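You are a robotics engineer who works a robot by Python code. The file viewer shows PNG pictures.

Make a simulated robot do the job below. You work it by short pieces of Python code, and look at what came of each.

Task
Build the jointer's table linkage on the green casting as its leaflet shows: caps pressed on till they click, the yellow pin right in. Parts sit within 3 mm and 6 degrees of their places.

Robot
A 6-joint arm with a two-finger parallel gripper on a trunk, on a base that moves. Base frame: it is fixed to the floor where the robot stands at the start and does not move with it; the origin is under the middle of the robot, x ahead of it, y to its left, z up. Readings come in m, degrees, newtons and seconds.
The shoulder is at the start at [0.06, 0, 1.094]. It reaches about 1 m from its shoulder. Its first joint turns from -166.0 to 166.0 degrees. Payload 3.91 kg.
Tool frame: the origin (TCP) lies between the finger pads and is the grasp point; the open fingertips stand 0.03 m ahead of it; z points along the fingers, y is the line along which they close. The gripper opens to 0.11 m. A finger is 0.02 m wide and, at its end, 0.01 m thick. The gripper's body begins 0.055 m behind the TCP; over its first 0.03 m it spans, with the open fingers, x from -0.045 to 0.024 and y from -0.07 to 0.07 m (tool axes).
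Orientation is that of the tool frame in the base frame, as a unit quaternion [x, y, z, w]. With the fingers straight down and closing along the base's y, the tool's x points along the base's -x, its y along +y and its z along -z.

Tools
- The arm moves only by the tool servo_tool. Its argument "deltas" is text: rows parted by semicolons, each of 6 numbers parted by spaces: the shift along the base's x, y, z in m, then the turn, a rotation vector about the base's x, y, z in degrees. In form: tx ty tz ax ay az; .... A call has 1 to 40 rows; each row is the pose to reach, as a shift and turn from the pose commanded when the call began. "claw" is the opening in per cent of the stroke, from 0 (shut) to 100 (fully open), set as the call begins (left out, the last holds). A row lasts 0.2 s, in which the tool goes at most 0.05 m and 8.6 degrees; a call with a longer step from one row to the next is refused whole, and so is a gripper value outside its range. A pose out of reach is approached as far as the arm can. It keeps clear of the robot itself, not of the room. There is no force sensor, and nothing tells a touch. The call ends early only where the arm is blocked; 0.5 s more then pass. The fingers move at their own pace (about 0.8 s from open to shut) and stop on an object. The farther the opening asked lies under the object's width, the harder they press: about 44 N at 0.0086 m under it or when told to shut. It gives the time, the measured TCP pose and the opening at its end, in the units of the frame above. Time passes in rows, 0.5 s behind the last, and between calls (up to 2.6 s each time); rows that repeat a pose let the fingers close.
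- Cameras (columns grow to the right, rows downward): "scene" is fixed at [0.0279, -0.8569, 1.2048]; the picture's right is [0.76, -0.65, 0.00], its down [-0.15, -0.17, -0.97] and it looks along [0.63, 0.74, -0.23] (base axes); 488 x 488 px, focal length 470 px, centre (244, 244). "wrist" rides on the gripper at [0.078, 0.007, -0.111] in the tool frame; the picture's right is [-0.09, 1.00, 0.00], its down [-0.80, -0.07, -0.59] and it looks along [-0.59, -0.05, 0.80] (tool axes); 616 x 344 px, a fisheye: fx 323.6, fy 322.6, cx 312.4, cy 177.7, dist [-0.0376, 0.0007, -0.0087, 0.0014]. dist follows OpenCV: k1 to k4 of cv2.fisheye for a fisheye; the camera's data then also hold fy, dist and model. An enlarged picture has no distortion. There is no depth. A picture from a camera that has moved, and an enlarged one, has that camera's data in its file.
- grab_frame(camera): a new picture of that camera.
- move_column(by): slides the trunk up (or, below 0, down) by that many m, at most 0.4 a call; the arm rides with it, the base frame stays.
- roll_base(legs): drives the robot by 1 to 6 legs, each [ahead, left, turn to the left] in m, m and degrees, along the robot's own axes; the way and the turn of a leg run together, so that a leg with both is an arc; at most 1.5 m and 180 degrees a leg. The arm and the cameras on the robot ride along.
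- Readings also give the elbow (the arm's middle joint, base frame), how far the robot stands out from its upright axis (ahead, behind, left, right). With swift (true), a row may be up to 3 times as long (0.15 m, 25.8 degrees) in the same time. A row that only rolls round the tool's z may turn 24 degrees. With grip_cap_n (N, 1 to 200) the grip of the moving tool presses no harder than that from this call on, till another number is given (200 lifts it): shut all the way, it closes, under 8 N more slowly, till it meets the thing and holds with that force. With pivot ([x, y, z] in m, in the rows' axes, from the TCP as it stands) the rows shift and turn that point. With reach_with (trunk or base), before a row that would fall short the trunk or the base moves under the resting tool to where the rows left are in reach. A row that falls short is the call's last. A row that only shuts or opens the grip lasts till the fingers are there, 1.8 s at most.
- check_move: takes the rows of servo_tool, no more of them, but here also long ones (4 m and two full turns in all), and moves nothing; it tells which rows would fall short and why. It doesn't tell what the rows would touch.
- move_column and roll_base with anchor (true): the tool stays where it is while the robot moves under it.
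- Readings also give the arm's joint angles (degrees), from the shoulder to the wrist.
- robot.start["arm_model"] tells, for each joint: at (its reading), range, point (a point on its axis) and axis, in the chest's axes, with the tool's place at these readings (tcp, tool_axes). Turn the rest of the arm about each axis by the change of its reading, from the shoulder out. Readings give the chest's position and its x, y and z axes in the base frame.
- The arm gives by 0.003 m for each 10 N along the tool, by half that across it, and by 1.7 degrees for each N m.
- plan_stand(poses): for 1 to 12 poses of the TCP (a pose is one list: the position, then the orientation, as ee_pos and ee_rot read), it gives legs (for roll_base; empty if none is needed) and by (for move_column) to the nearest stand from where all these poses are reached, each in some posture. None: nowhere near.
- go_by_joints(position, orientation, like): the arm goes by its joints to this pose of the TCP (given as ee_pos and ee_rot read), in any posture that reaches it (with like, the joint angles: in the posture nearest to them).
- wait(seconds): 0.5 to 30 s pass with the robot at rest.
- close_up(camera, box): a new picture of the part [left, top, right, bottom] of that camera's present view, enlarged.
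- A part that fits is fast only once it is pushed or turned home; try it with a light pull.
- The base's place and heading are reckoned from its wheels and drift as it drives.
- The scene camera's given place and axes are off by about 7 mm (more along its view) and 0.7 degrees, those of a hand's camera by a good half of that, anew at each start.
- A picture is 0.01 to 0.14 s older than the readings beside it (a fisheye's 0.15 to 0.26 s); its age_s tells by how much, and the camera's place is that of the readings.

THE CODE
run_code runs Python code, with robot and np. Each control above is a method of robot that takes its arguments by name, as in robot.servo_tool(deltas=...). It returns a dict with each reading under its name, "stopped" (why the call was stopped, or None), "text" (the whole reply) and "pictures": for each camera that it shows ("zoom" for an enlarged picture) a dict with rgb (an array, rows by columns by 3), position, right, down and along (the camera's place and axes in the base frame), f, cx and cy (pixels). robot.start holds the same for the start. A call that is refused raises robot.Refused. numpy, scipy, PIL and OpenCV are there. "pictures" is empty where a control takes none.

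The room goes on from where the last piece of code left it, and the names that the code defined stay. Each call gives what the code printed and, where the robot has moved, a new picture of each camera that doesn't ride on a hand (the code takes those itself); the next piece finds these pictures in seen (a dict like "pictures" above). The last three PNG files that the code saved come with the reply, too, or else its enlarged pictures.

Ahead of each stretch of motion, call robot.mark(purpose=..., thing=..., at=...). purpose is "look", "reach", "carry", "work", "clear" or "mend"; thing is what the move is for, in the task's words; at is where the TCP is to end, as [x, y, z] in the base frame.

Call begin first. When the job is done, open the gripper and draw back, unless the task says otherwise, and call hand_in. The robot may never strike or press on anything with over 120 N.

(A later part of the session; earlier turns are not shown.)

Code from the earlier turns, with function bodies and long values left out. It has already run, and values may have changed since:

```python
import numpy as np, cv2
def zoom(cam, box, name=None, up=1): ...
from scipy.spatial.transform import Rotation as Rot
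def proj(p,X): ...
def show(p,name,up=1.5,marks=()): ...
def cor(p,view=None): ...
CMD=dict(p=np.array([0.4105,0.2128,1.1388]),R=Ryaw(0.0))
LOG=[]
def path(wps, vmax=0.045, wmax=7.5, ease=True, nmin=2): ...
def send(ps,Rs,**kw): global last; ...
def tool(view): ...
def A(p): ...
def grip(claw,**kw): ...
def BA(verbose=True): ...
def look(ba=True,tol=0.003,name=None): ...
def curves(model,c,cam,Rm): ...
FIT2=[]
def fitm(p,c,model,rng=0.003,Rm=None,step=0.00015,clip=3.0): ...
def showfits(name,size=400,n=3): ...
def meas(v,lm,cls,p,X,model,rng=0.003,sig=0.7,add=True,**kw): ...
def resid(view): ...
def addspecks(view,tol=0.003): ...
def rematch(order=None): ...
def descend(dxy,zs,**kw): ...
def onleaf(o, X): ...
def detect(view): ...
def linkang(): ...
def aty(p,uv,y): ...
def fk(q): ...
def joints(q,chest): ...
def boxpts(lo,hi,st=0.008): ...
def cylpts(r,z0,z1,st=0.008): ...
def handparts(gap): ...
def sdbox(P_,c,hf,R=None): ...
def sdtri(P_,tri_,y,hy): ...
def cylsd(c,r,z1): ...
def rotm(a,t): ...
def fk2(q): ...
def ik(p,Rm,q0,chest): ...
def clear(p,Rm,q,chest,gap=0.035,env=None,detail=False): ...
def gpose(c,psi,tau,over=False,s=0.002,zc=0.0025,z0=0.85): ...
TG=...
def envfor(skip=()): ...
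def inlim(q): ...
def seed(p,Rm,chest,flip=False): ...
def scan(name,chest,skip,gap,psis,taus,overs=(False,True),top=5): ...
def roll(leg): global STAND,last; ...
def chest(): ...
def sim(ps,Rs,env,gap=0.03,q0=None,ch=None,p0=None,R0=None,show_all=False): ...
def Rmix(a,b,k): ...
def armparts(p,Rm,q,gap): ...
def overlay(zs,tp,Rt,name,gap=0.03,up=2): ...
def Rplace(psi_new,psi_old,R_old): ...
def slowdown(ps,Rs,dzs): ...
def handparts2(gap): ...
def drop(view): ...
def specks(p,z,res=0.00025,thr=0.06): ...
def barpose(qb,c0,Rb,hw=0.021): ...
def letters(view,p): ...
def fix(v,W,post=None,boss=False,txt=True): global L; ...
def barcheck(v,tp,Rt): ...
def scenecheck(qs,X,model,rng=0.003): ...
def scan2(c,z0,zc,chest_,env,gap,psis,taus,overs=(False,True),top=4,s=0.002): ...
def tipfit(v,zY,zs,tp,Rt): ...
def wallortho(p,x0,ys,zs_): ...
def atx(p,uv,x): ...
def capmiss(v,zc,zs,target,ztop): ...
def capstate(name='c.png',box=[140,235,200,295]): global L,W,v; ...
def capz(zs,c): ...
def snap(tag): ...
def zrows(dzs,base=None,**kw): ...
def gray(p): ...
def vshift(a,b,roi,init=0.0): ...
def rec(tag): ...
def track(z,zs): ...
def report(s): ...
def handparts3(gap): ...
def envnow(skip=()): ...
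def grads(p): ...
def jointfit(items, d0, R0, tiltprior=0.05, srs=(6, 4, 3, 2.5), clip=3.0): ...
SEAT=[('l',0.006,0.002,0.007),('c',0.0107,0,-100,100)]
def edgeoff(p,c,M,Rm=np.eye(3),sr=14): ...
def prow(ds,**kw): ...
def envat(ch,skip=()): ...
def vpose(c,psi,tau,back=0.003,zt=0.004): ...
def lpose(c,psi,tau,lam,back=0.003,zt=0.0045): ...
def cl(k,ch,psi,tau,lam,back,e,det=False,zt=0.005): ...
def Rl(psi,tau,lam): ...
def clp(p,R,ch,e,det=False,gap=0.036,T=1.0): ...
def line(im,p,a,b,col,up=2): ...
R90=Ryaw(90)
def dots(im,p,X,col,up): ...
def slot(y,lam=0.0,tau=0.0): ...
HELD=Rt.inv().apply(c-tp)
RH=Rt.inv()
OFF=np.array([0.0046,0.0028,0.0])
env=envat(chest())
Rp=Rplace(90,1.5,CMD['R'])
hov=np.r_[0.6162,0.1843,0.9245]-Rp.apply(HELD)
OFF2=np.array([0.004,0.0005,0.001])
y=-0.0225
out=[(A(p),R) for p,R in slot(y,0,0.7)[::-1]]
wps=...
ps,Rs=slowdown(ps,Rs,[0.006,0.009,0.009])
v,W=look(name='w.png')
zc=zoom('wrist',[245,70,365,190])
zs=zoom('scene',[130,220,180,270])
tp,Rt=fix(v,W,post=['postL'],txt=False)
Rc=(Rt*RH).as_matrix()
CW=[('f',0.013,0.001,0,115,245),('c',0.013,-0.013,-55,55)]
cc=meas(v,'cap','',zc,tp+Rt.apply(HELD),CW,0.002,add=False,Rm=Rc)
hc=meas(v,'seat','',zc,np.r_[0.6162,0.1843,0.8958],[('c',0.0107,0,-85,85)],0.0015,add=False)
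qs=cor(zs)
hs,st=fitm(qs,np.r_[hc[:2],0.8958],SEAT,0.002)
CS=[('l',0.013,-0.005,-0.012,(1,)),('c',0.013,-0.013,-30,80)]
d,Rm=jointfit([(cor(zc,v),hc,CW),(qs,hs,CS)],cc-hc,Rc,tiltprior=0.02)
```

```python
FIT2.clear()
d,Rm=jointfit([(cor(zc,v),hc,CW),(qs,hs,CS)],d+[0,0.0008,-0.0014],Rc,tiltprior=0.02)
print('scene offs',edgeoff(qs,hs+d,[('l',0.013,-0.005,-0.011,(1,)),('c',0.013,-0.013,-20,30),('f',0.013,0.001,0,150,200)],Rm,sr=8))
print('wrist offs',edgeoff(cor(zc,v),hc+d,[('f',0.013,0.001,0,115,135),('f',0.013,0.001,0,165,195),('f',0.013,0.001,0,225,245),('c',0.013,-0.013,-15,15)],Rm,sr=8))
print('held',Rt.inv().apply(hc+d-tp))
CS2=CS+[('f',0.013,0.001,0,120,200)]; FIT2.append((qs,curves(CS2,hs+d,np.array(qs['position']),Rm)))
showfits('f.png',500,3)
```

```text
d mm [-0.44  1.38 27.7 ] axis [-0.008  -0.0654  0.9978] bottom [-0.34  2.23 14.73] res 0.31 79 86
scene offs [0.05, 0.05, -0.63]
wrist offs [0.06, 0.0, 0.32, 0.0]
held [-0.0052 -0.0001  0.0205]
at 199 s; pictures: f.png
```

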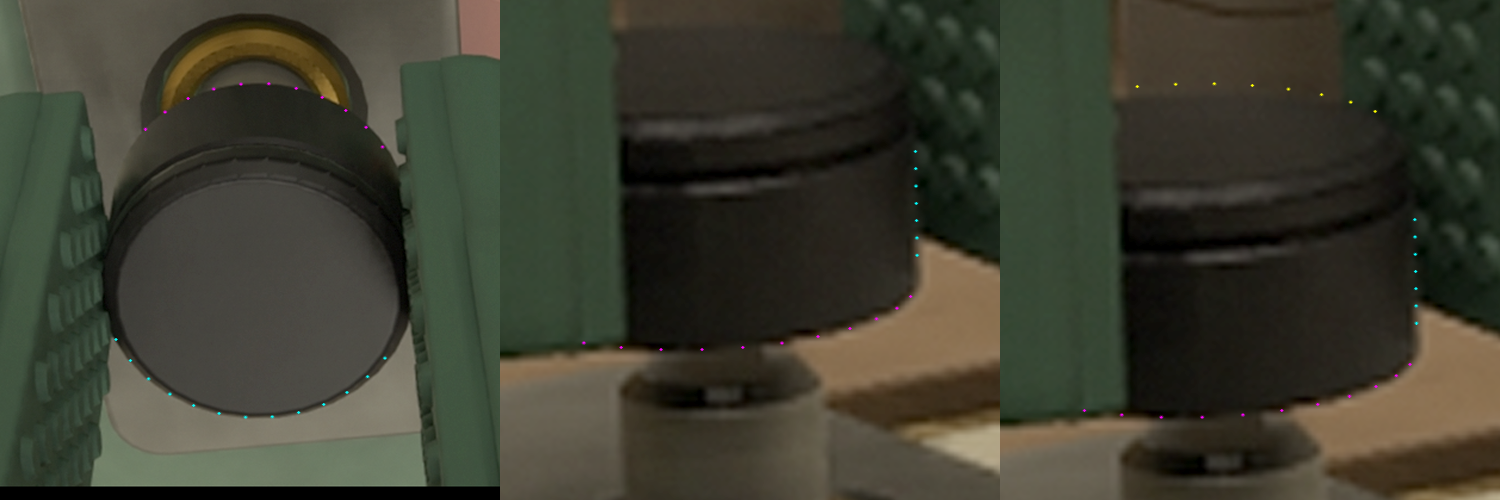

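```python
FIT2.clear()
CS2=[('l',0.013,-0.005,-0.012,(1,)),('c',0.013,-0.013,-20,80),('f',0.013,0.001,0,140,200)]
for Hc in (0.013,0.0135):
    CW_=[('f',0.013,0.001,0,115,245),('c',0.013,-Hc,-55,55)]; CS_=[('l',0.013,-0.005,-0.012,(1,)),('c',0.013,-Hc,-20,80),('f',0.013,0.001,0,140,200)]
    d2,Rm2=jointfit([(cor(zc,v),hc,CW_),(qs,hs,CS_)],np.array([-0.0005,0.002,0.0275]),Rc,tiltprior=0.03)
    print('scene offs',edgeoff(qs,hs+d2,CS_,Rm2,sr=8),'wrist offs',edgeoff(cor(zc,v),hc+d2,[('f',0.013,0.001,0,115,135),('f',0.013,0.001,0,165,195),('f',0.013,0.001,0,225,245),('c',0.013,-Hc,-15,15)],Rm2,sr=8),'held',Rt.inv().apply(hc+d2-tp))
showfits('f.png',500,2)
```

```text
d mm [-0.33  1.84 27.34] axis [-0.0056 -0.0352  0.9994] bottom [-0.26  2.3  14.35] res 0.27 86 96
scene offs [0.05, 0.0, -0.05] wrist offs [0.04, 0.06, 0.36, 0.04] held [-0.0057 -0.0002  0.0208]
d mm [-0.49  2.14 27.54] axis [-0.0038 -0.0041  1.    ] bottom [-0.44  2.2  14.54] res 0.3 95 96
scene offs [0.16, 0.0, 0.0] wrist offs [0.06, -0.02, 0.12, -0.02] held [-0.006  -0.0001  0.0207]
at 199 s; pictures: f.png
```

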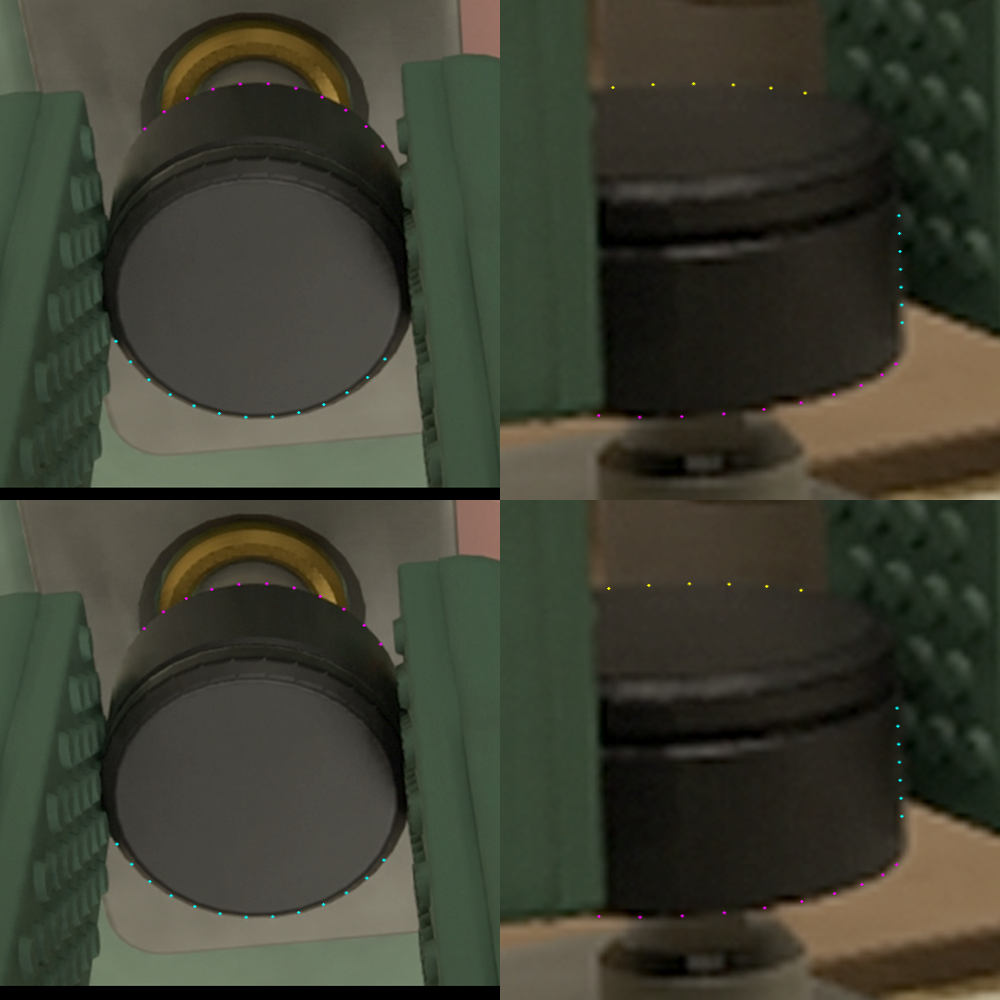

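```python
HC=0.0135; HELD=Rt.inv().apply(hc+d2-tp); zs0,zc0=zs,zc
descend((0.00045,-0.0022),[0.001,0.002,0.0035,0.006,0.009,0.012,0.0135,0.0135])
v,W=look(); L=BA(False); tp1,Rt=tool(v); print(tp1,tp1-tp,tp1-CMD['p'],np.degrees((Rt*CMD['R'].inv()).as_rotvec())); tp=tp1
zc=zoom('wrist',[245,70,365,190]); show(zc,'c.png',1.2)
zs=zoom('scene',[130,220,180,270]); show(zs,'z.png',1.8)
qs=cor(zs); FIT2.clear()
print('cap shift in wrist',vshift(zc0,zc,(200,360,410,540)))
print('scene offs at seat',edgeoff(qs,hs+[0,0,0.014],[('l',0.013,-0.005,-0.012,(1,)),('c',0.013,-HC,-20,80),('f',0.013,0.001,0,140,200)],sr=10))
```

```text
t 200.9 cmd [0.6127 0.1765 0.9291] err mm [4.9 3.9 0.3] rot [ 0.03 -0.08  0.16] gap 0.025 trunk [-0.538, 0.002] q [-39.2, 37.5, 0.0, 125.1, 2.0, 16.8, -52.8]
W68 specks (3, 3, array([-1.2, -0.9]))
[0.6161 0.1788 0.9301] [ 0.0006 -0.0009 -0.0138] [0.0034 0.0024 0.001 ] [ 0.06   -0.0351  0.0626]
cap shift in wrist (np.float32(0.044067383), np.float32(0.024169922), 0.9957332467752462)
scene offs at seat [-0.16, -0.11, 1.42]
at 201 s; pictures: scene, c.png, z.png
```

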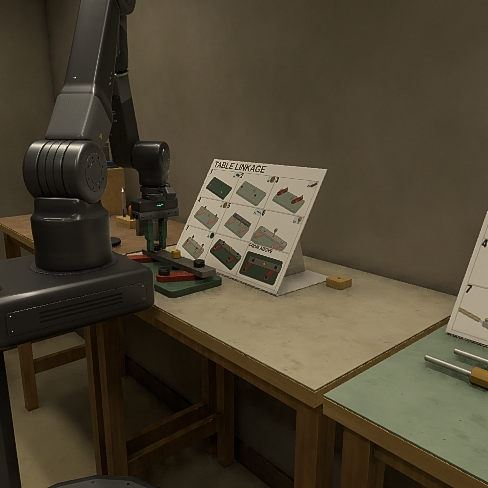

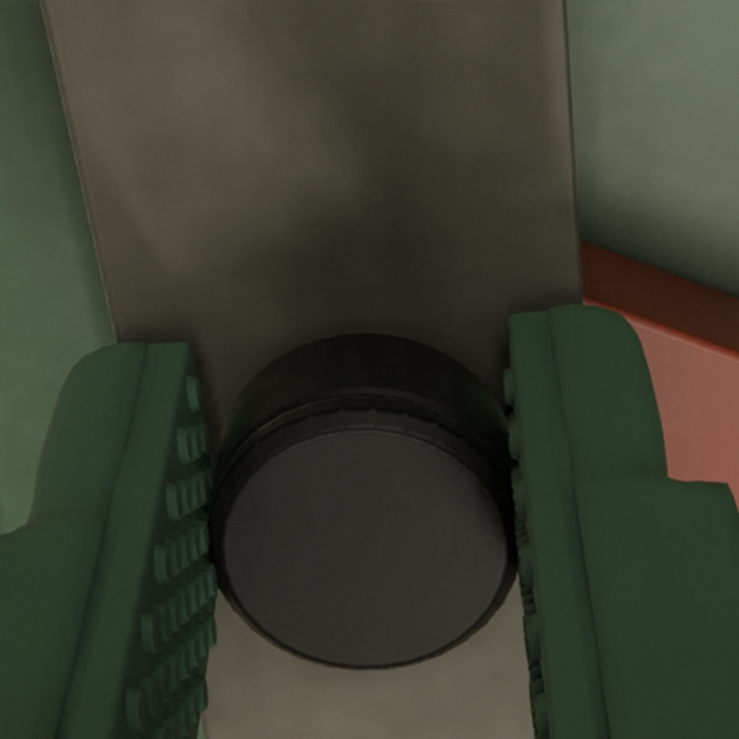

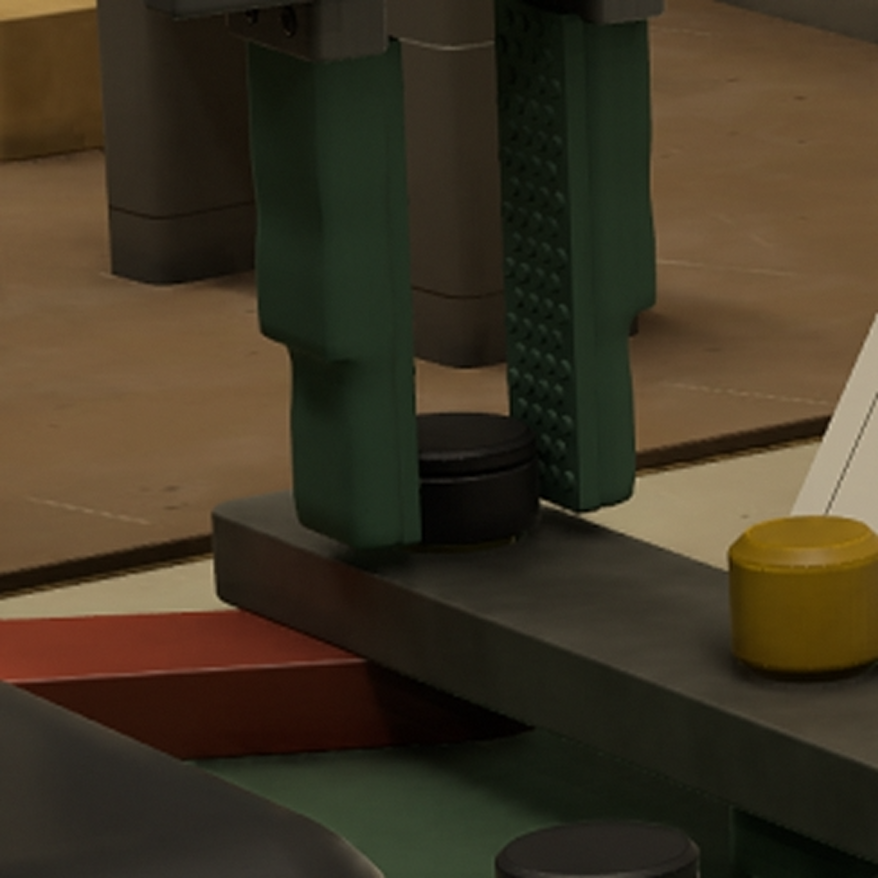

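```python
s_=np.dot(hs-qs['position'],qs['along'])/qs['f']*1000; print('mm/px',s_)
def tm(a,b,roi,init):
    l,t,r_,b_=roi; w=np.array([[1,0,l+init[0]],[0,1,t+init[1]]],np.float32)
    cc_,w=cv2.findTransformECC(gray(a)[t:b_,l:r_].copy(),gray(b),w,cv2.MOTION_TRANSLATION,(3,200,1e-7),None,3); return np.array([w[0,2]-l,w[1,2]-t]),cc_
sh,c_=tm(zs0,zs,(280,120,335,215),(5,45)); print('far finger',sh*s_,c_)
sh,c_=tm(zs0,zs,(228,190,275,235),(5,45)); print('cap',sh*s_,c_)
print('expected for (0.45,-2.2,-13.5)',(proj(qs,hs+d2+[0.00045,-0.0022,-0.0135])-proj(qs,hs+d2))*s_)
FIT2.clear(); tp,Rt=fix(v,W,post=['postL'],txt=False); print('cap top',tp+Rt.apply(HELD)-hc)
FIT2.clear(); FIT2.append((qs,curves(CS_,hs+[0,0,0.014],np.array(qs['position']),np.eye(3)))); showfits('f.png',600,1)
```

```text
mm/px 0.26428173445192193
far finger [ 1.706  12.1985] 0.987825603158841
cap [ 1.8037 12.2561] 0.9630931510430855
expected for (0.45,-2.2,-13.5) [ 2.1173 13.4905]
W68 postL [0.5461 0.2221 0.8915] (0.38, 62, 64)
tool [0.6161 0.1789 0.9302] [0.0034 0.0024 0.0011] [ 0.0394 -0.0395  0.0421] []
cap top [0.     0.0013 0.0138]
at 201 s; pictures: f.png
```

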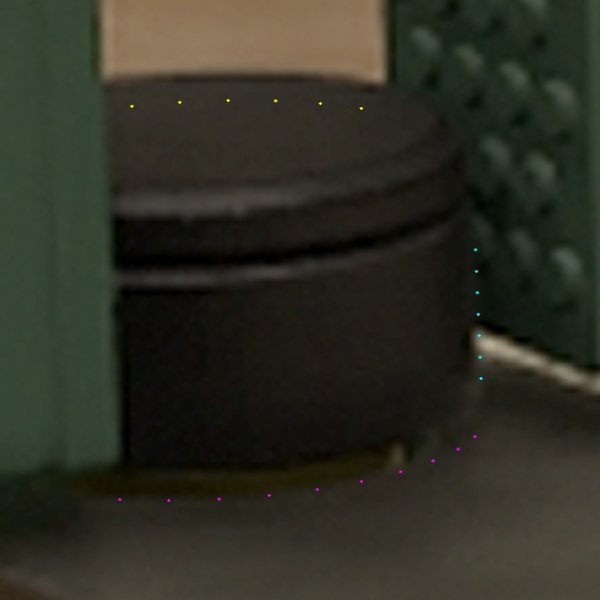

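```python
pn=CMD['p'].copy()+[0,-0.0002,0]; zsA,zcA=zs,zc; dv=np.array([0,0,-1.0]); SB=[130,220,180,270]; HB=[125,165,185,225]
robot.mark(purpose='work',thing='press the third black cap till it clicks',at=[float(x) for x in tp])
prow([0.002,0.0055,0.0098,0.0098,0.0098])
zsP=zoom('scene',SB); zcP=zoom('wrist',[245,70,365,190])
print('pressed: cap mm',tm(zsA,zsP,(235,228,285,275),(0,4))[0]*s_,'finger',tm(zsA,zsP,(290,165,345,260),(0,4))[0]*s_,'cap in wrist',vshift(zcA,zcP,(200,360,410,540)),'bar scene',tm(zsA,zsP,(110,270,160,340),(0,0))[0]*s_)
print('scene offs at seat',edgeoff(cor(zsP),hs+[0,0,0.014],CS_,sr=10))
show(zsP,'z.png',1.8)
```

```text
t 202.0 cmd [0.6127 0.1763 0.9193] err mm [3.6 4.6 9.1] rot [ 0.43 -0.16 -0.  ] gap 0.025 trunk [-0.538, 0.002] q [-39.0, 37.9, 0.0, 124.9, 2.7, 16.5, -53.7]
pressed: cap mm [0.0499 1.1034] finger [0.0956 1.0895] cap in wrist (np.float32(-0.010101318), np.float32(0.17089844), 0.998203594846554) bar scene [ 0.0509 -0.0258]
scene offs at seat [-0.21, -0.21, 0.42]
at 202 s; pictures: scene, z.png
```

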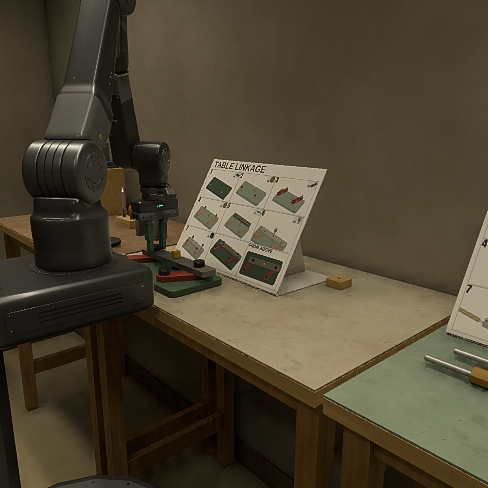

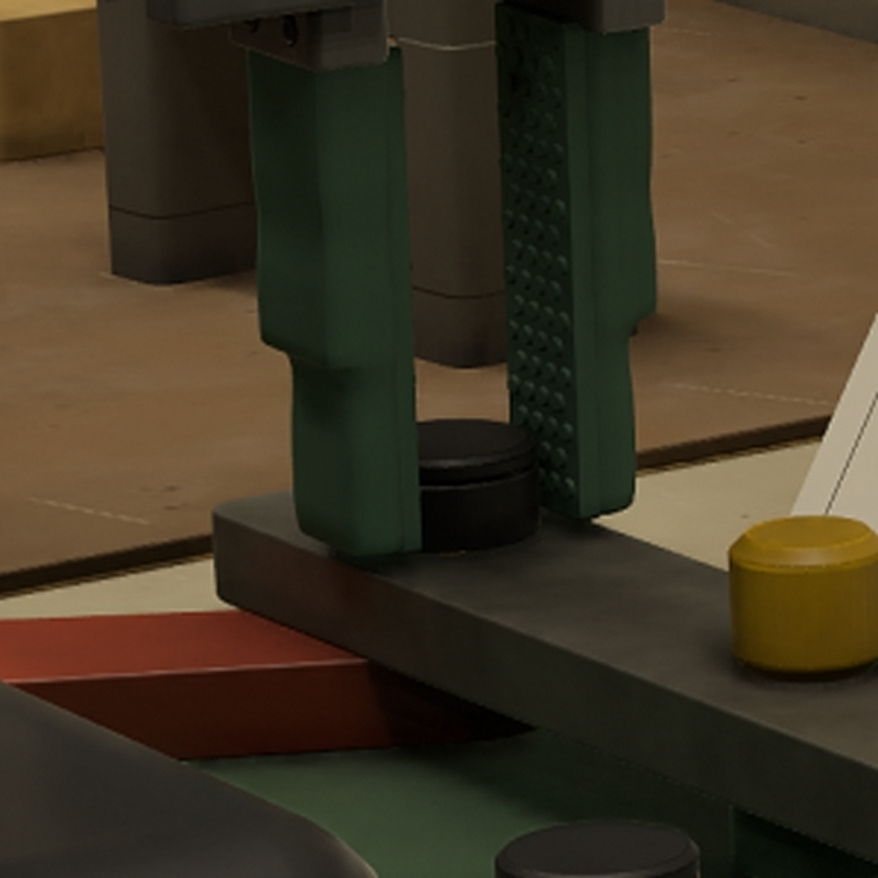

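```python
prow([0.007,0.0042,0.0022,0.0008,-0.0005,-0.0014,-0.0014])
zsQ=zoom('scene',SB); zcQ=zoom('wrist',[245,70,365,190]); zbQ=zoom('scene',HB)
print('pull vs pressed: cap mm',tm(zsP,zsQ,(235,230,285,280),(0,0))[0]*s_,'finger',tm(zsP,zsQ,(290,165,345,260),(0,0))[0]*s_,'cap in wrist',vshift(zcP,zcQ,(200,360,410,540)),'bar scene',tm(zsP,zsQ,(110,270,160,340),(0,0))[0]*s_)
show(zsQ,'z.png',1.8); show(zbQ,'b.png',1)
```

```text
t 203.6 cmd [0.6127 0.1763 0.9305] err mm [4.9 2.4 0.5] rot [ 0.11  0.   -0.  ] gap 0.025 trunk [-0.538, 0.002] q [-39.2, 37.2, 0.0, 125.0, 1.9, 17.2, -52.7]
pull vs pressed: cap mm [0.3659 0.9409] finger [-0.5657  0.9807] cap in wrist (np.float32(-0.06777954), np.float32(-0.3086548), 0.9975060406863908) bar scene [ 0.5146 -0.1032]
at 204 s; pictures: scene, z.png, b.png
```

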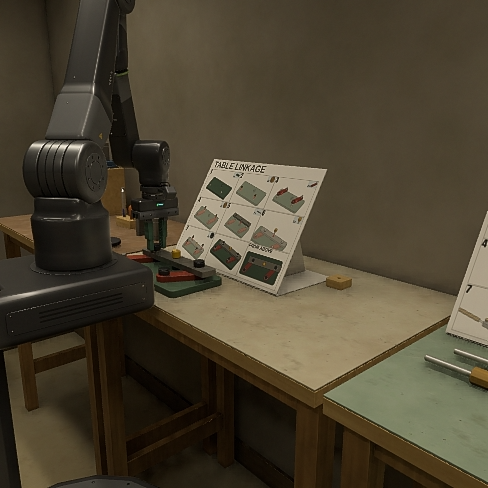

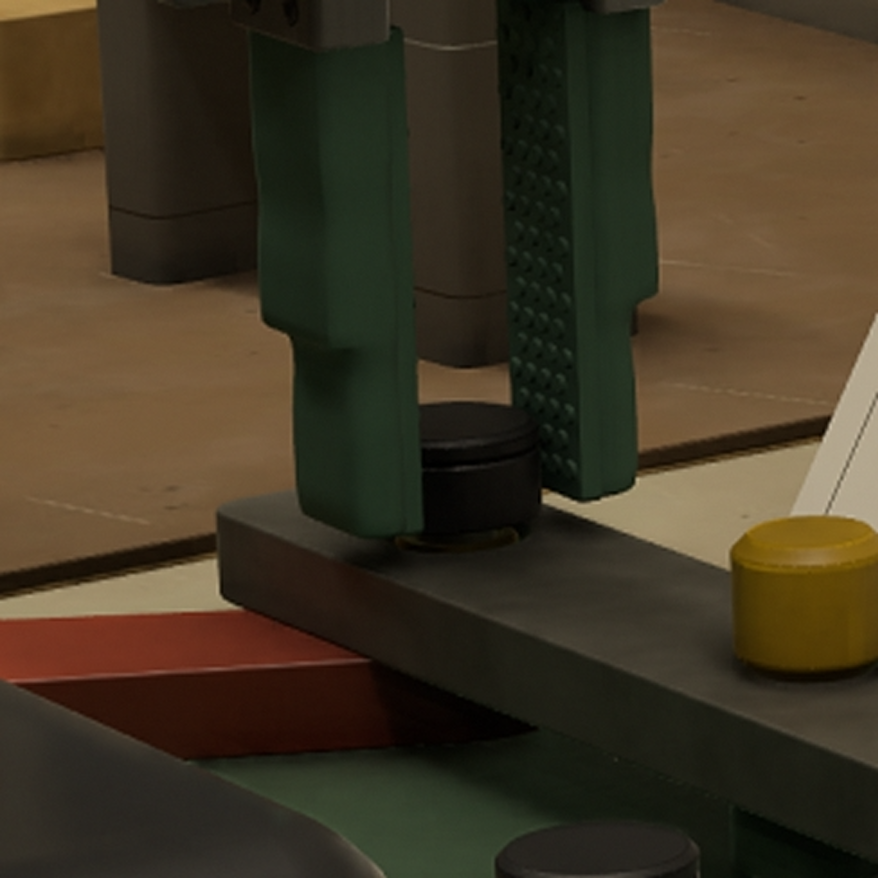

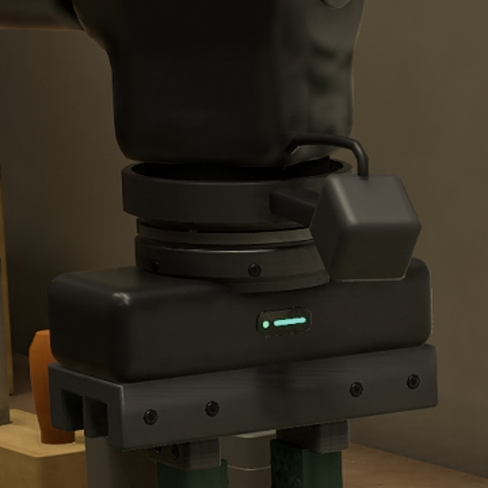

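```python
print('now vs pressed: cap',tm(zsP,zsQ,(235,230,285,280),(1,-10))[0]*s_,'finger',tm(zsP,zsQ,(290,165,345,260),(1,-10))[0]*s_)
zR=zoom('scene',[175,250,225,300]); qR=cor(zR); hsR=np.array([0.6191,-0.0063,0.8958])
MF=[('l',0.013,-0.005,-0.012),('c',0.013,-HC,-50,50),('f',0.013,0.001,0,140,220),('c',0.013,-0.0042,-30,30)]
print('cap2',edgeoff(qR,hsR+[0,0,0.014],MF,sr=8))
print('cap3 pressed',edgeoff(cor(zsP),hs+[0,0,0.014],[('l',0.013,-0.005,-0.012,(1,)),('c',0.013,-HC,-20,50),('f',0.013,0.001,0,140,200),('c',0.013,-0.0042,-20,30)],sr=8))
FIT2.clear(); FIT2.append((qR,curves(MF,hsR+[0,0,0.014],np.array(qR['position']),np.eye(3)))); FIT2.append((cor(zsP),curves(MF,hs+[0,0,0.014],np.array(qR['position']),np.eye(3))));FIT2.append((cor(zsQ),curves(MF,hs+[0,0,0.014],np.array(qR['position']),np.eye(3))))
showfits('f.png',500,3)
for c_,r_ in LOG[-45:]:
    e=np.array(r_['ee_pos'])-c_; print(r_['time_s'],c_.round(4),(e*1000).round(1),r_['finger_gap'])
```

```text
now vs pressed: cap [ 0.2217 -2.7302] finger [ 0.2145 -2.6979]
cap2 [-0.47, 0.19, 0.05, 0.23, -0.89]
cap3 pressed [-0.21, -0.16, 0.42, -0.95]
137.1 [0.547  0.0321 0.8976] [ 4.  -0.2 14.4] 0.0246
138.1 [0.547  0.0321 0.9118] [ 4.4 -0.5  0.5] 0.0247
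138.5 [0.547  0.0321 0.9135] [4.1 1.3 1. ] 0.0247
140.4 [0.547  0.0321 0.9098] [4.4 0.5 2.5] 0.0247
141.2 [0.547  0.0321 0.9098] [4.3 0.1 2.5] 0.0353
142.1 [0.547  0.0321 0.9298] [ 4.  -0.7  1.5] 0.0354
143.1 [0.547  0.0321 0.9298] [ 3.5 -0.7  1.2] 0.0
144.9 [0.547  0.0321 0.9064] [ 5.8  0.8 18.9] 0.0135
145.9 [0.547  0.0322 0.9301] [ 3.6 -0.8 -1.9] 0.035
146.8 [0.547  0.0325 0.9165] [ 2.6 -0.6 -0.4] 0.035
148.8 [0.547  0.0325 0.9165] [ 4.   1.4 -1. ] 0.0253
149.7 [0.547  0.0325 0.9205] [ 3.2  0.7 -1.3] 0.0254
151.0 [0.547  0.0325 0.9235] [ 4.3  0.9 -2.4] 0.0254
152.4 [0.547  0.0325 0.9245] [ 2.8  1.1 -2.2] 0.0242
155.0 [0.547  0.0325 0.9075] [ 3.3 -0.3  8. ] 0.0242
156.1 [0.547  0.0325 0.915 ] [ 3.4 -0.2  0.5] 0.0242
156.4 [0.547  0.0325 0.9155] [ 3.4 -0.2  0. ] 0.0242
156.7 [0.547  0.0325 0.916 ] [ 3.4 -0.2 -0.5] 0.0242
157.1 [0.547  0.0325 0.9165] [ 3.4 -0.2 -1. ] 0.0242
157.4 [0.547  0.0325 0.917 ] [ 3.4 -0.2 -1.5] 0.0242
157.7 [0.547  0.0325 0.9175] [ 3.4 -0.2 -2. ] 0.0242
158.0 [0.547  0.0325 0.918 ] [ 3.4 -0.2 -2.5] 0.0242
158.5 [0.547  0.0325 0.9185] [ 3.4 -0.2 -3. ] 0.0242
159.0 [0.547  0.0325 0.919 ] [ 3.4 -0.2 -3.5] 0.0242
159.8 [0.547  0.0325 0.919 ] [ 3.5  0.5 -0.9] 0.0403
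164.4 [ 0.9391 -0.229   0.9131] [ 4.9  1.1 -2.1] 0.0403
165.6 [ 0.9447 -0.2242  0.8846] [ 3.3  1.4 -1.4] 0.0403
167.0 [ 0.9449 -0.2246  0.8838] [ 4.7  1.2 -1.4] 0.0243
171.4 [ 0.6168 -0.0161  0.9439] [ 5.2  0.5 -0.6] 0.0243
173.0 [ 0.6158 -0.0152  0.9294] [ 3.8  0.1 -0.6] 0.0243
174.1 [ 0.6158 -0.0132  0.9214] [ 3.9 -1.5  6.8] 0.0243
176.0 [ 0.6158 -0.0153  0.93  ] [ 3.9  0.9 -1.7] 0.0243
176.8 [ 0.6158 -0.0153  0.93  ] [ 4.1  0.3 -1.7] 0.0387
177.6 [ 0.6158 -0.0153  0.93  ] [ 3.3 -1.  -1.1] 0.0246
178.5 [ 0.6158 -0.0157  0.9314] [ 3.6 -0.2 -2.5] 0.0246
179.2 [ 0.6158 -0.0157  0.9314] [ 4.6  0.8 -1.6] 0.0368
181.1 [ 0.62 -0.06  1.  ] [ 3.6  0.2 -2.4] 0.0368
186.9 [ 0.919  -0.0225  1.1   ] [6.8 2.  0.1] 0.0368
190.8 [ 0.9346 -0.0247  0.9117] [6.1 3.9 0.6] 0.0368
191.8 [ 0.94   -0.0262  0.8835] [ 5.9  2.4 -0.4] 0.0368
192.7 [ 0.94   -0.0262  0.882 ] [6.4 1.7 1.2] 0.025
199.2 [0.6122 0.1787 0.9426] [ 4.7  1.2 -0.3] 0.025
200.9 [0.6127 0.1765 0.9291] [4.9 3.9 0.3] 0.025
202.0 [0.6127 0.1763 0.9193] [3.6 4.6 9.1] 0.025
203.6 [0.6127 0.1763 0.9305] [4.9 2.4 0.5] 0.025
at 204 s; pictures: f.png
```

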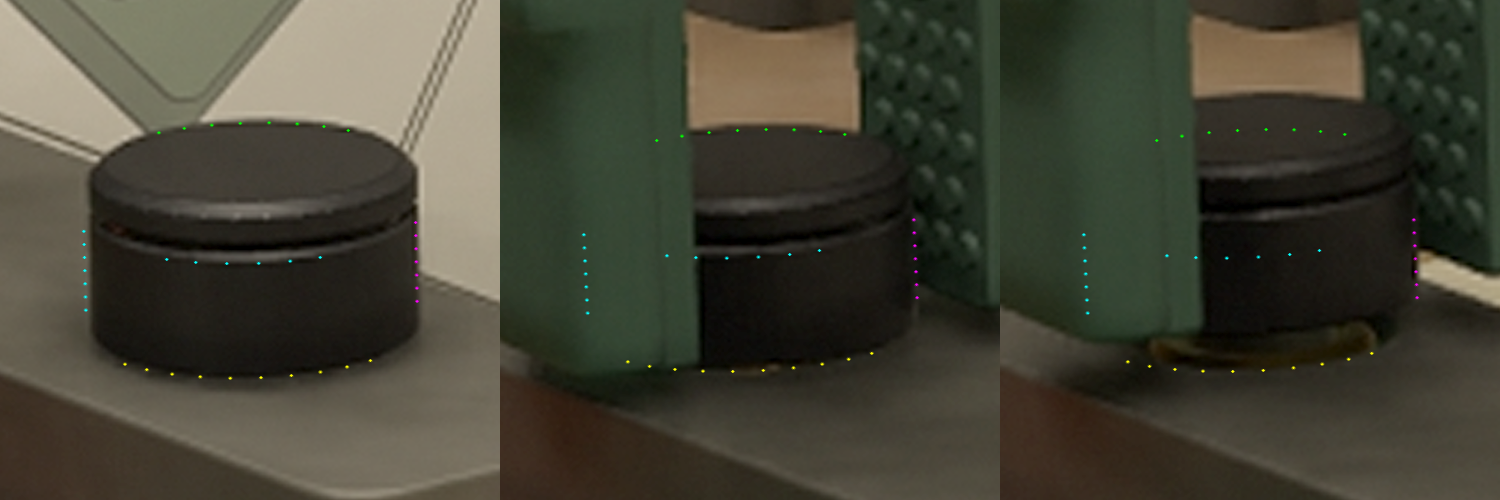

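```python
robot.mark(purpose='mend',thing='third black cap: lift clear and press home again',at=[float(x) for x in tp])
prow([-0.008,-0.020,-0.028,-0.028,-0.021,-0.015,-0.0125,-0.0125])
v,W=look(); L=BA(False); FIT2.clear(); tp,Rt=fix(v,W,post=['postL'],txt=False)
zc=zoom('wrist',[245,70,365,190]); zs=zoom('scene',SB); qs=cor(zs); Rc=(Rt*RH).as_matrix()
CW=[('f',0.013,0.001,0,115,245),('c',0.013,-HC,-55,55)]; CS=[('l',0.013,-0.005,-0.012,(1,)),('c',0.013,-HC,-20,80),('f',0.013,0.001,0,140,200)]
hc=meas(v,'seat','',zc,np.r_[0.6162,0.1838,0.8958],[('c',0.0107,0,-85,85)],0.0015,add=False)
hs,st=fitm(qs,np.r_[hc[:2],0.8958],SEAT,0.002); print(hs,st)
print('first guess',(tp+Rt.apply(HELD)-hc)*1000)
d,Rm=jointfit([(cor(zc,v),hc,CW),(qs,hs,CS)],tp+Rt.apply(HELD)-hc,Rc,tiltprior=0.03)
print('scene offs',edgeoff(qs,hs+d,CS,Rm,sr=8),'wrist offs',edgeoff(cor(zc,v),hc+d,[('f',0.013,0.001,0,115,135),('f',0.013,0.001,0,165,195),('f',0.013,0.001,0,225,245),('c',0.013,-HC,-15,15)],Rm,sr=8),'held',Rt.inv().apply(hc+d-tp))
showfits('f.png',420,3)
```

```text
t 205.5 cmd [0.6127 0.1763 0.9416] err mm [5.7 2.1 1.4] rot [ 0.11  0.   -0.  ] gap 0.025 trunk [-0.538, 0.002] q [-39.0, 34.9, 0.0, 125.0, 1.7, 19.5, -52.7]
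W69 specks (4, 4, array([-0.7, -0.9]))
W69 postL [0.546  0.2222 0.8915] (0.39, 60, 64)
tool [0.6169 0.1785 0.9426] [0.0042 0.0022 0.001 ] [-0.0215 -0.0829  0.111 ] []
W69 seat [0.6168 0.1837 0.8958] (0.21, 34, 34)
[0.6161 0.1832 0.8958] (0.2, 67, 68)
first guess [ 0.2295  1.0485 26.228 ]
d mm [-0.06 -0.48 28.25] axis [-0.0047  0.003   1.    ] bottom [-0.   -0.52 15.25] res 0.24 85 96
scene offs [-0.16, -0.05, 0.0] wrist offs [0.04, 0.0, -0.02, 0.02] held [-0.0045  0.0002  0.0186]
at 205 s; pictures: scene, f.png
```

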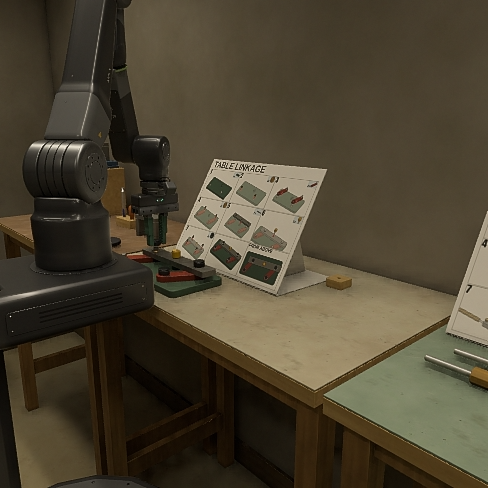

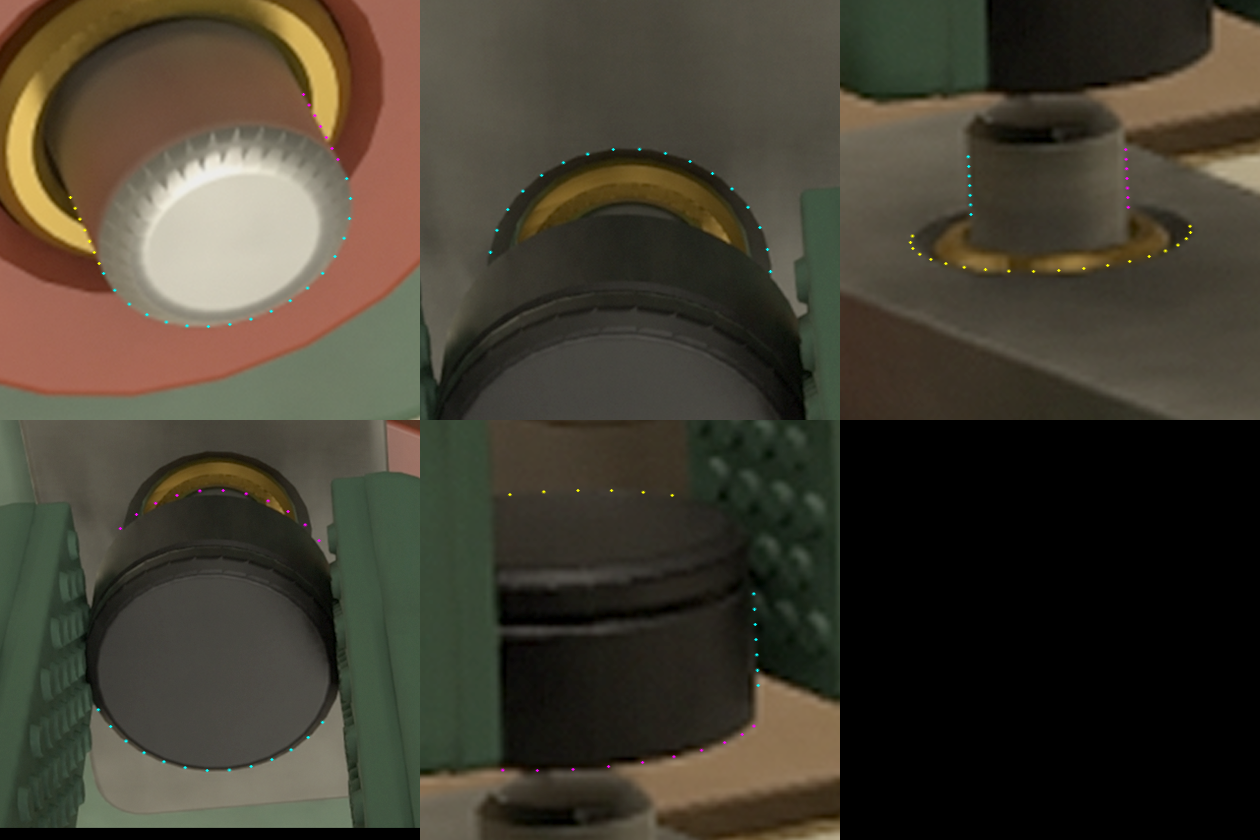

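```python
pn=pn+[0,0.0005,0]; zs0,zc0=zs,zc
prow([-0.0105,-0.007,-0.004,-0.001,0.0015,0.005,0.0085,0.0107,0.0107,0.0107])
zsP=zoom('scene',SB); zcP=zoom('wrist',[245,70,365,190])
print('pressed: cap mm',tm(zs0,zsP,(232,185,278,235),(2,52))[0]*s_,'finger',tm(zs0,zsP,(285,120,340,215),(2,52))[0]*s_,'cap in wrist',vshift(zc0,zcP,(200,360,410,540)),'bar scene',tm(zs0,zsP,(110,270,160,340),(0,0))[0]*s_)
print('scene offs at seat',edgeoff(cor(zsP),hs+[0,0,0.014],CS,sr=10))
show(zsP,'z.png',1.8)
```

```text
t 207.5 cmd [0.6127 0.1768 0.9184] err mm [5.7 2.3 9.9] rot [ 0.19 -0.41  0.16] gap 0.025 trunk [-0.538, 0.002] q [-39.1, 37.9, 0.0, 124.9, 2.2, 16.3, -53.2]
pressed: cap mm [ 0.3858 13.7008] finger [ 0.2705 13.5026] cap in wrist (np.float32(0.06967163), np.float32(-0.013946533), 0.9948627391382853) bar scene [-0.0643 -0.0173]
scene offs at seat [-0.16, -0.21, 0.37]
at 208 s; pictures: scene, z.png
```

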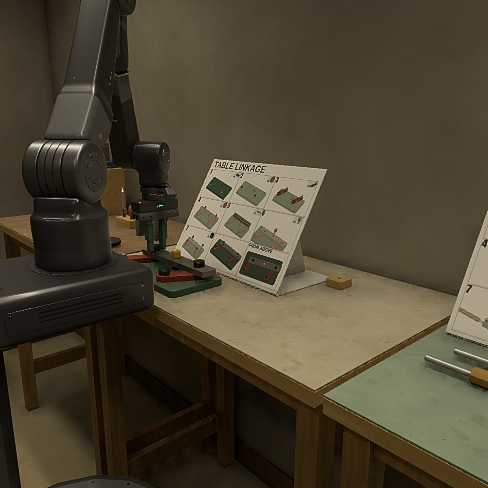

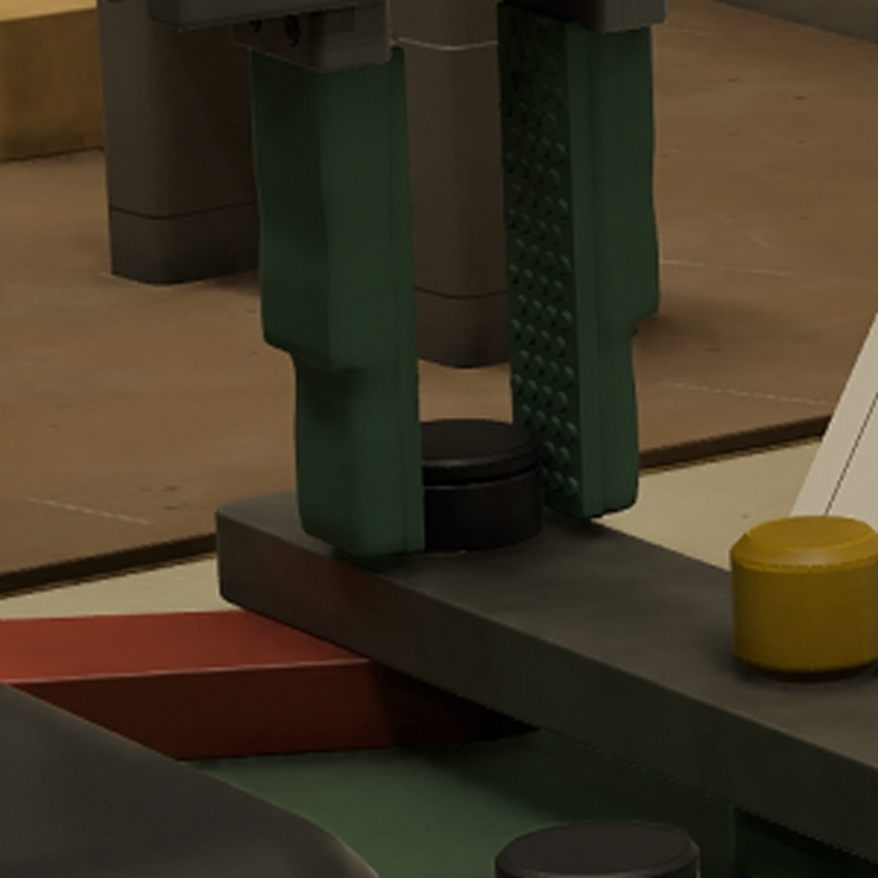

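```python
robot.mark(purpose='work',thing='light pull on the third black cap',at=[0.617,0.179,0.929])
prow([0.008,0.0055,0.0035,0.0022,0.0013,0.0006,0.0001,-0.0002])
zsQ=zoom('scene',SB); zcQ=zoom('wrist',[245,70,365,190]); zbQ=zoom('scene',HB)
print('scene offs at seat',edgeoff(cor(zsQ),hs+[0,0,0.014],CS,sr=12))
print('pull vs pressed: cap mm',tm(zsP,zsQ,(235,230,285,280),(0,-2))[0]*s_,'finger',tm(zsP,zsQ,(290,165,345,260),(0,-2))[0]*s_,'bar scene',tm(zsP,zsQ,(110,270,160,340),(0,0))[0]*s_)
show(zsQ,'z.png',1.8)
```

```text
t 209.2 cmd [0.6127 0.1768 0.9293] err mm [ 5.7  2.4 -0.9] rot [ 0.11 -0.16  0.16] gap 0.025 trunk [-0.538, 0.002] q [-39.2, 37.7, 0.0, 125.2, 1.8, 16.4, -52.6]
scene offs at seat [-0.16, -0.37, 0.42]
pull vs pressed: cap mm [ 0.0156 -0.0786] finger [-0.0476 -0.0793] bar scene [ 0.0102 -0.0157]
at 209 s; pictures: scene, z.png
```

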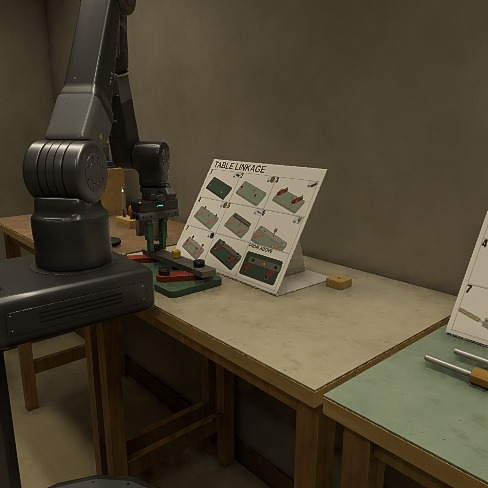

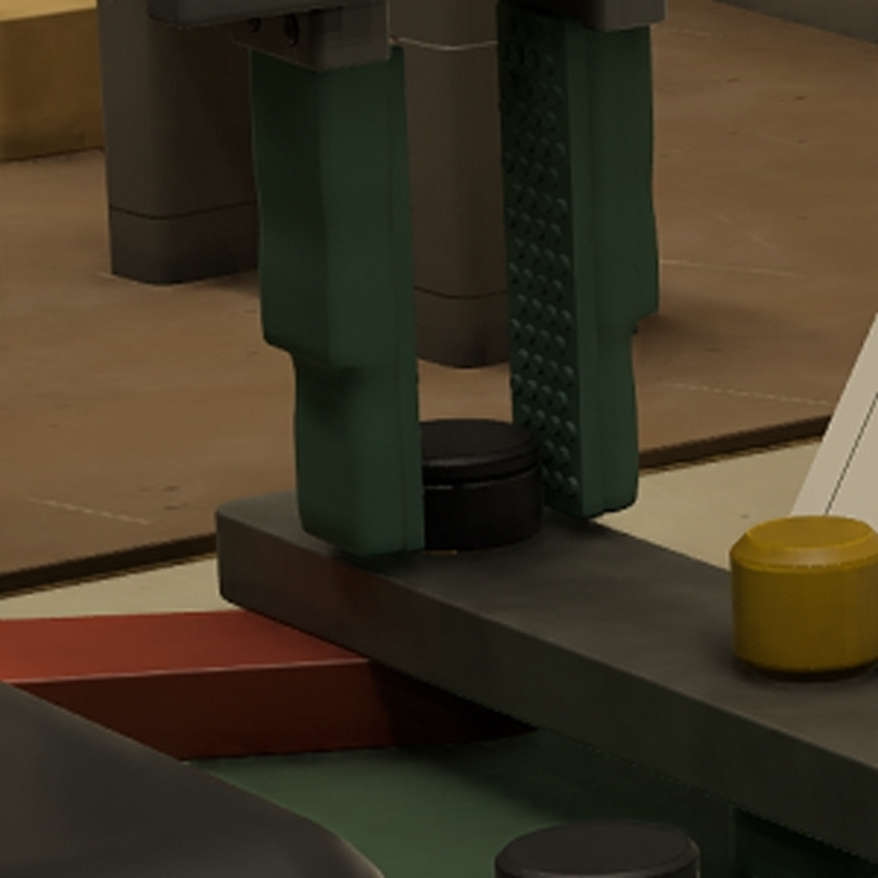

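```python
prow([-0.0005,-0.0008])
zsQ=zoom('scene',SB); zbQ=zoom('scene',HB)
o=edgeoff(cor(zsQ),hs+[0,0,0.014],CS,sr=12); print('scene offs at seat',o)
print('pull vs pressed: cap mm',tm(zsP,zsQ,(235,230,285,280),(0,-2))[0]*s_,'finger',tm(zsP,zsQ,(290,165,345,260),(0,-2))[0]*s_,'bar scene',tm(zsP,zsQ,(110,270,160,340),(0,0))[0]*s_)
if o[2]<0.75:
    robot.mark(purpose='clear',thing='third black cap on the left link pin',at=[0.617,0.179,0.98])
    grip(33)
    zsR=zoom('scene',SB); zbR=zoom('scene',HB); print('hand rose mm',tm(zbQ,zbR,(120,120,400,400),(0,-3))[0]*s_*1.2*0.97,'cap',edgeoff(cor(zsR),hs+[0,0,0.014],CS,sr=12)); show(zsR,'z.png',1.8)
```

```text
t 209.7 cmd [0.6127 0.1768 0.9299] err mm [ 5.9  2.6 -1.4] rot [ 0.03 -0.08  0.16] gap 0.025 trunk [-0.538, 0.002] q [-39.3, 37.8, 0.0, 125.1, 1.5, 16.6, -52.3]
scene offs at seat [-0.37, -0.32, 0.42]
pull vs pressed: cap mm [ 0.0779 -0.1754] finger [ 0.009  -0.1645] bar scene [ 0.0895 -0.089 ]
t 210.5 cmd [0.6127 0.1768 0.9299] err mm [6.2 2.4 0.6] rot [-0.13 -0.08  0.16] gap 0.037 trunk [-0.538, 0.002] q [-39.3, 37.4, 0.0, 125.1, 1.4, 17.0, -52.2]
hand rose mm [-0.1436 -2.0556] cap [-0.32, -0.37, 0.42]
at 211 s; pictures: scene, z.png
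```

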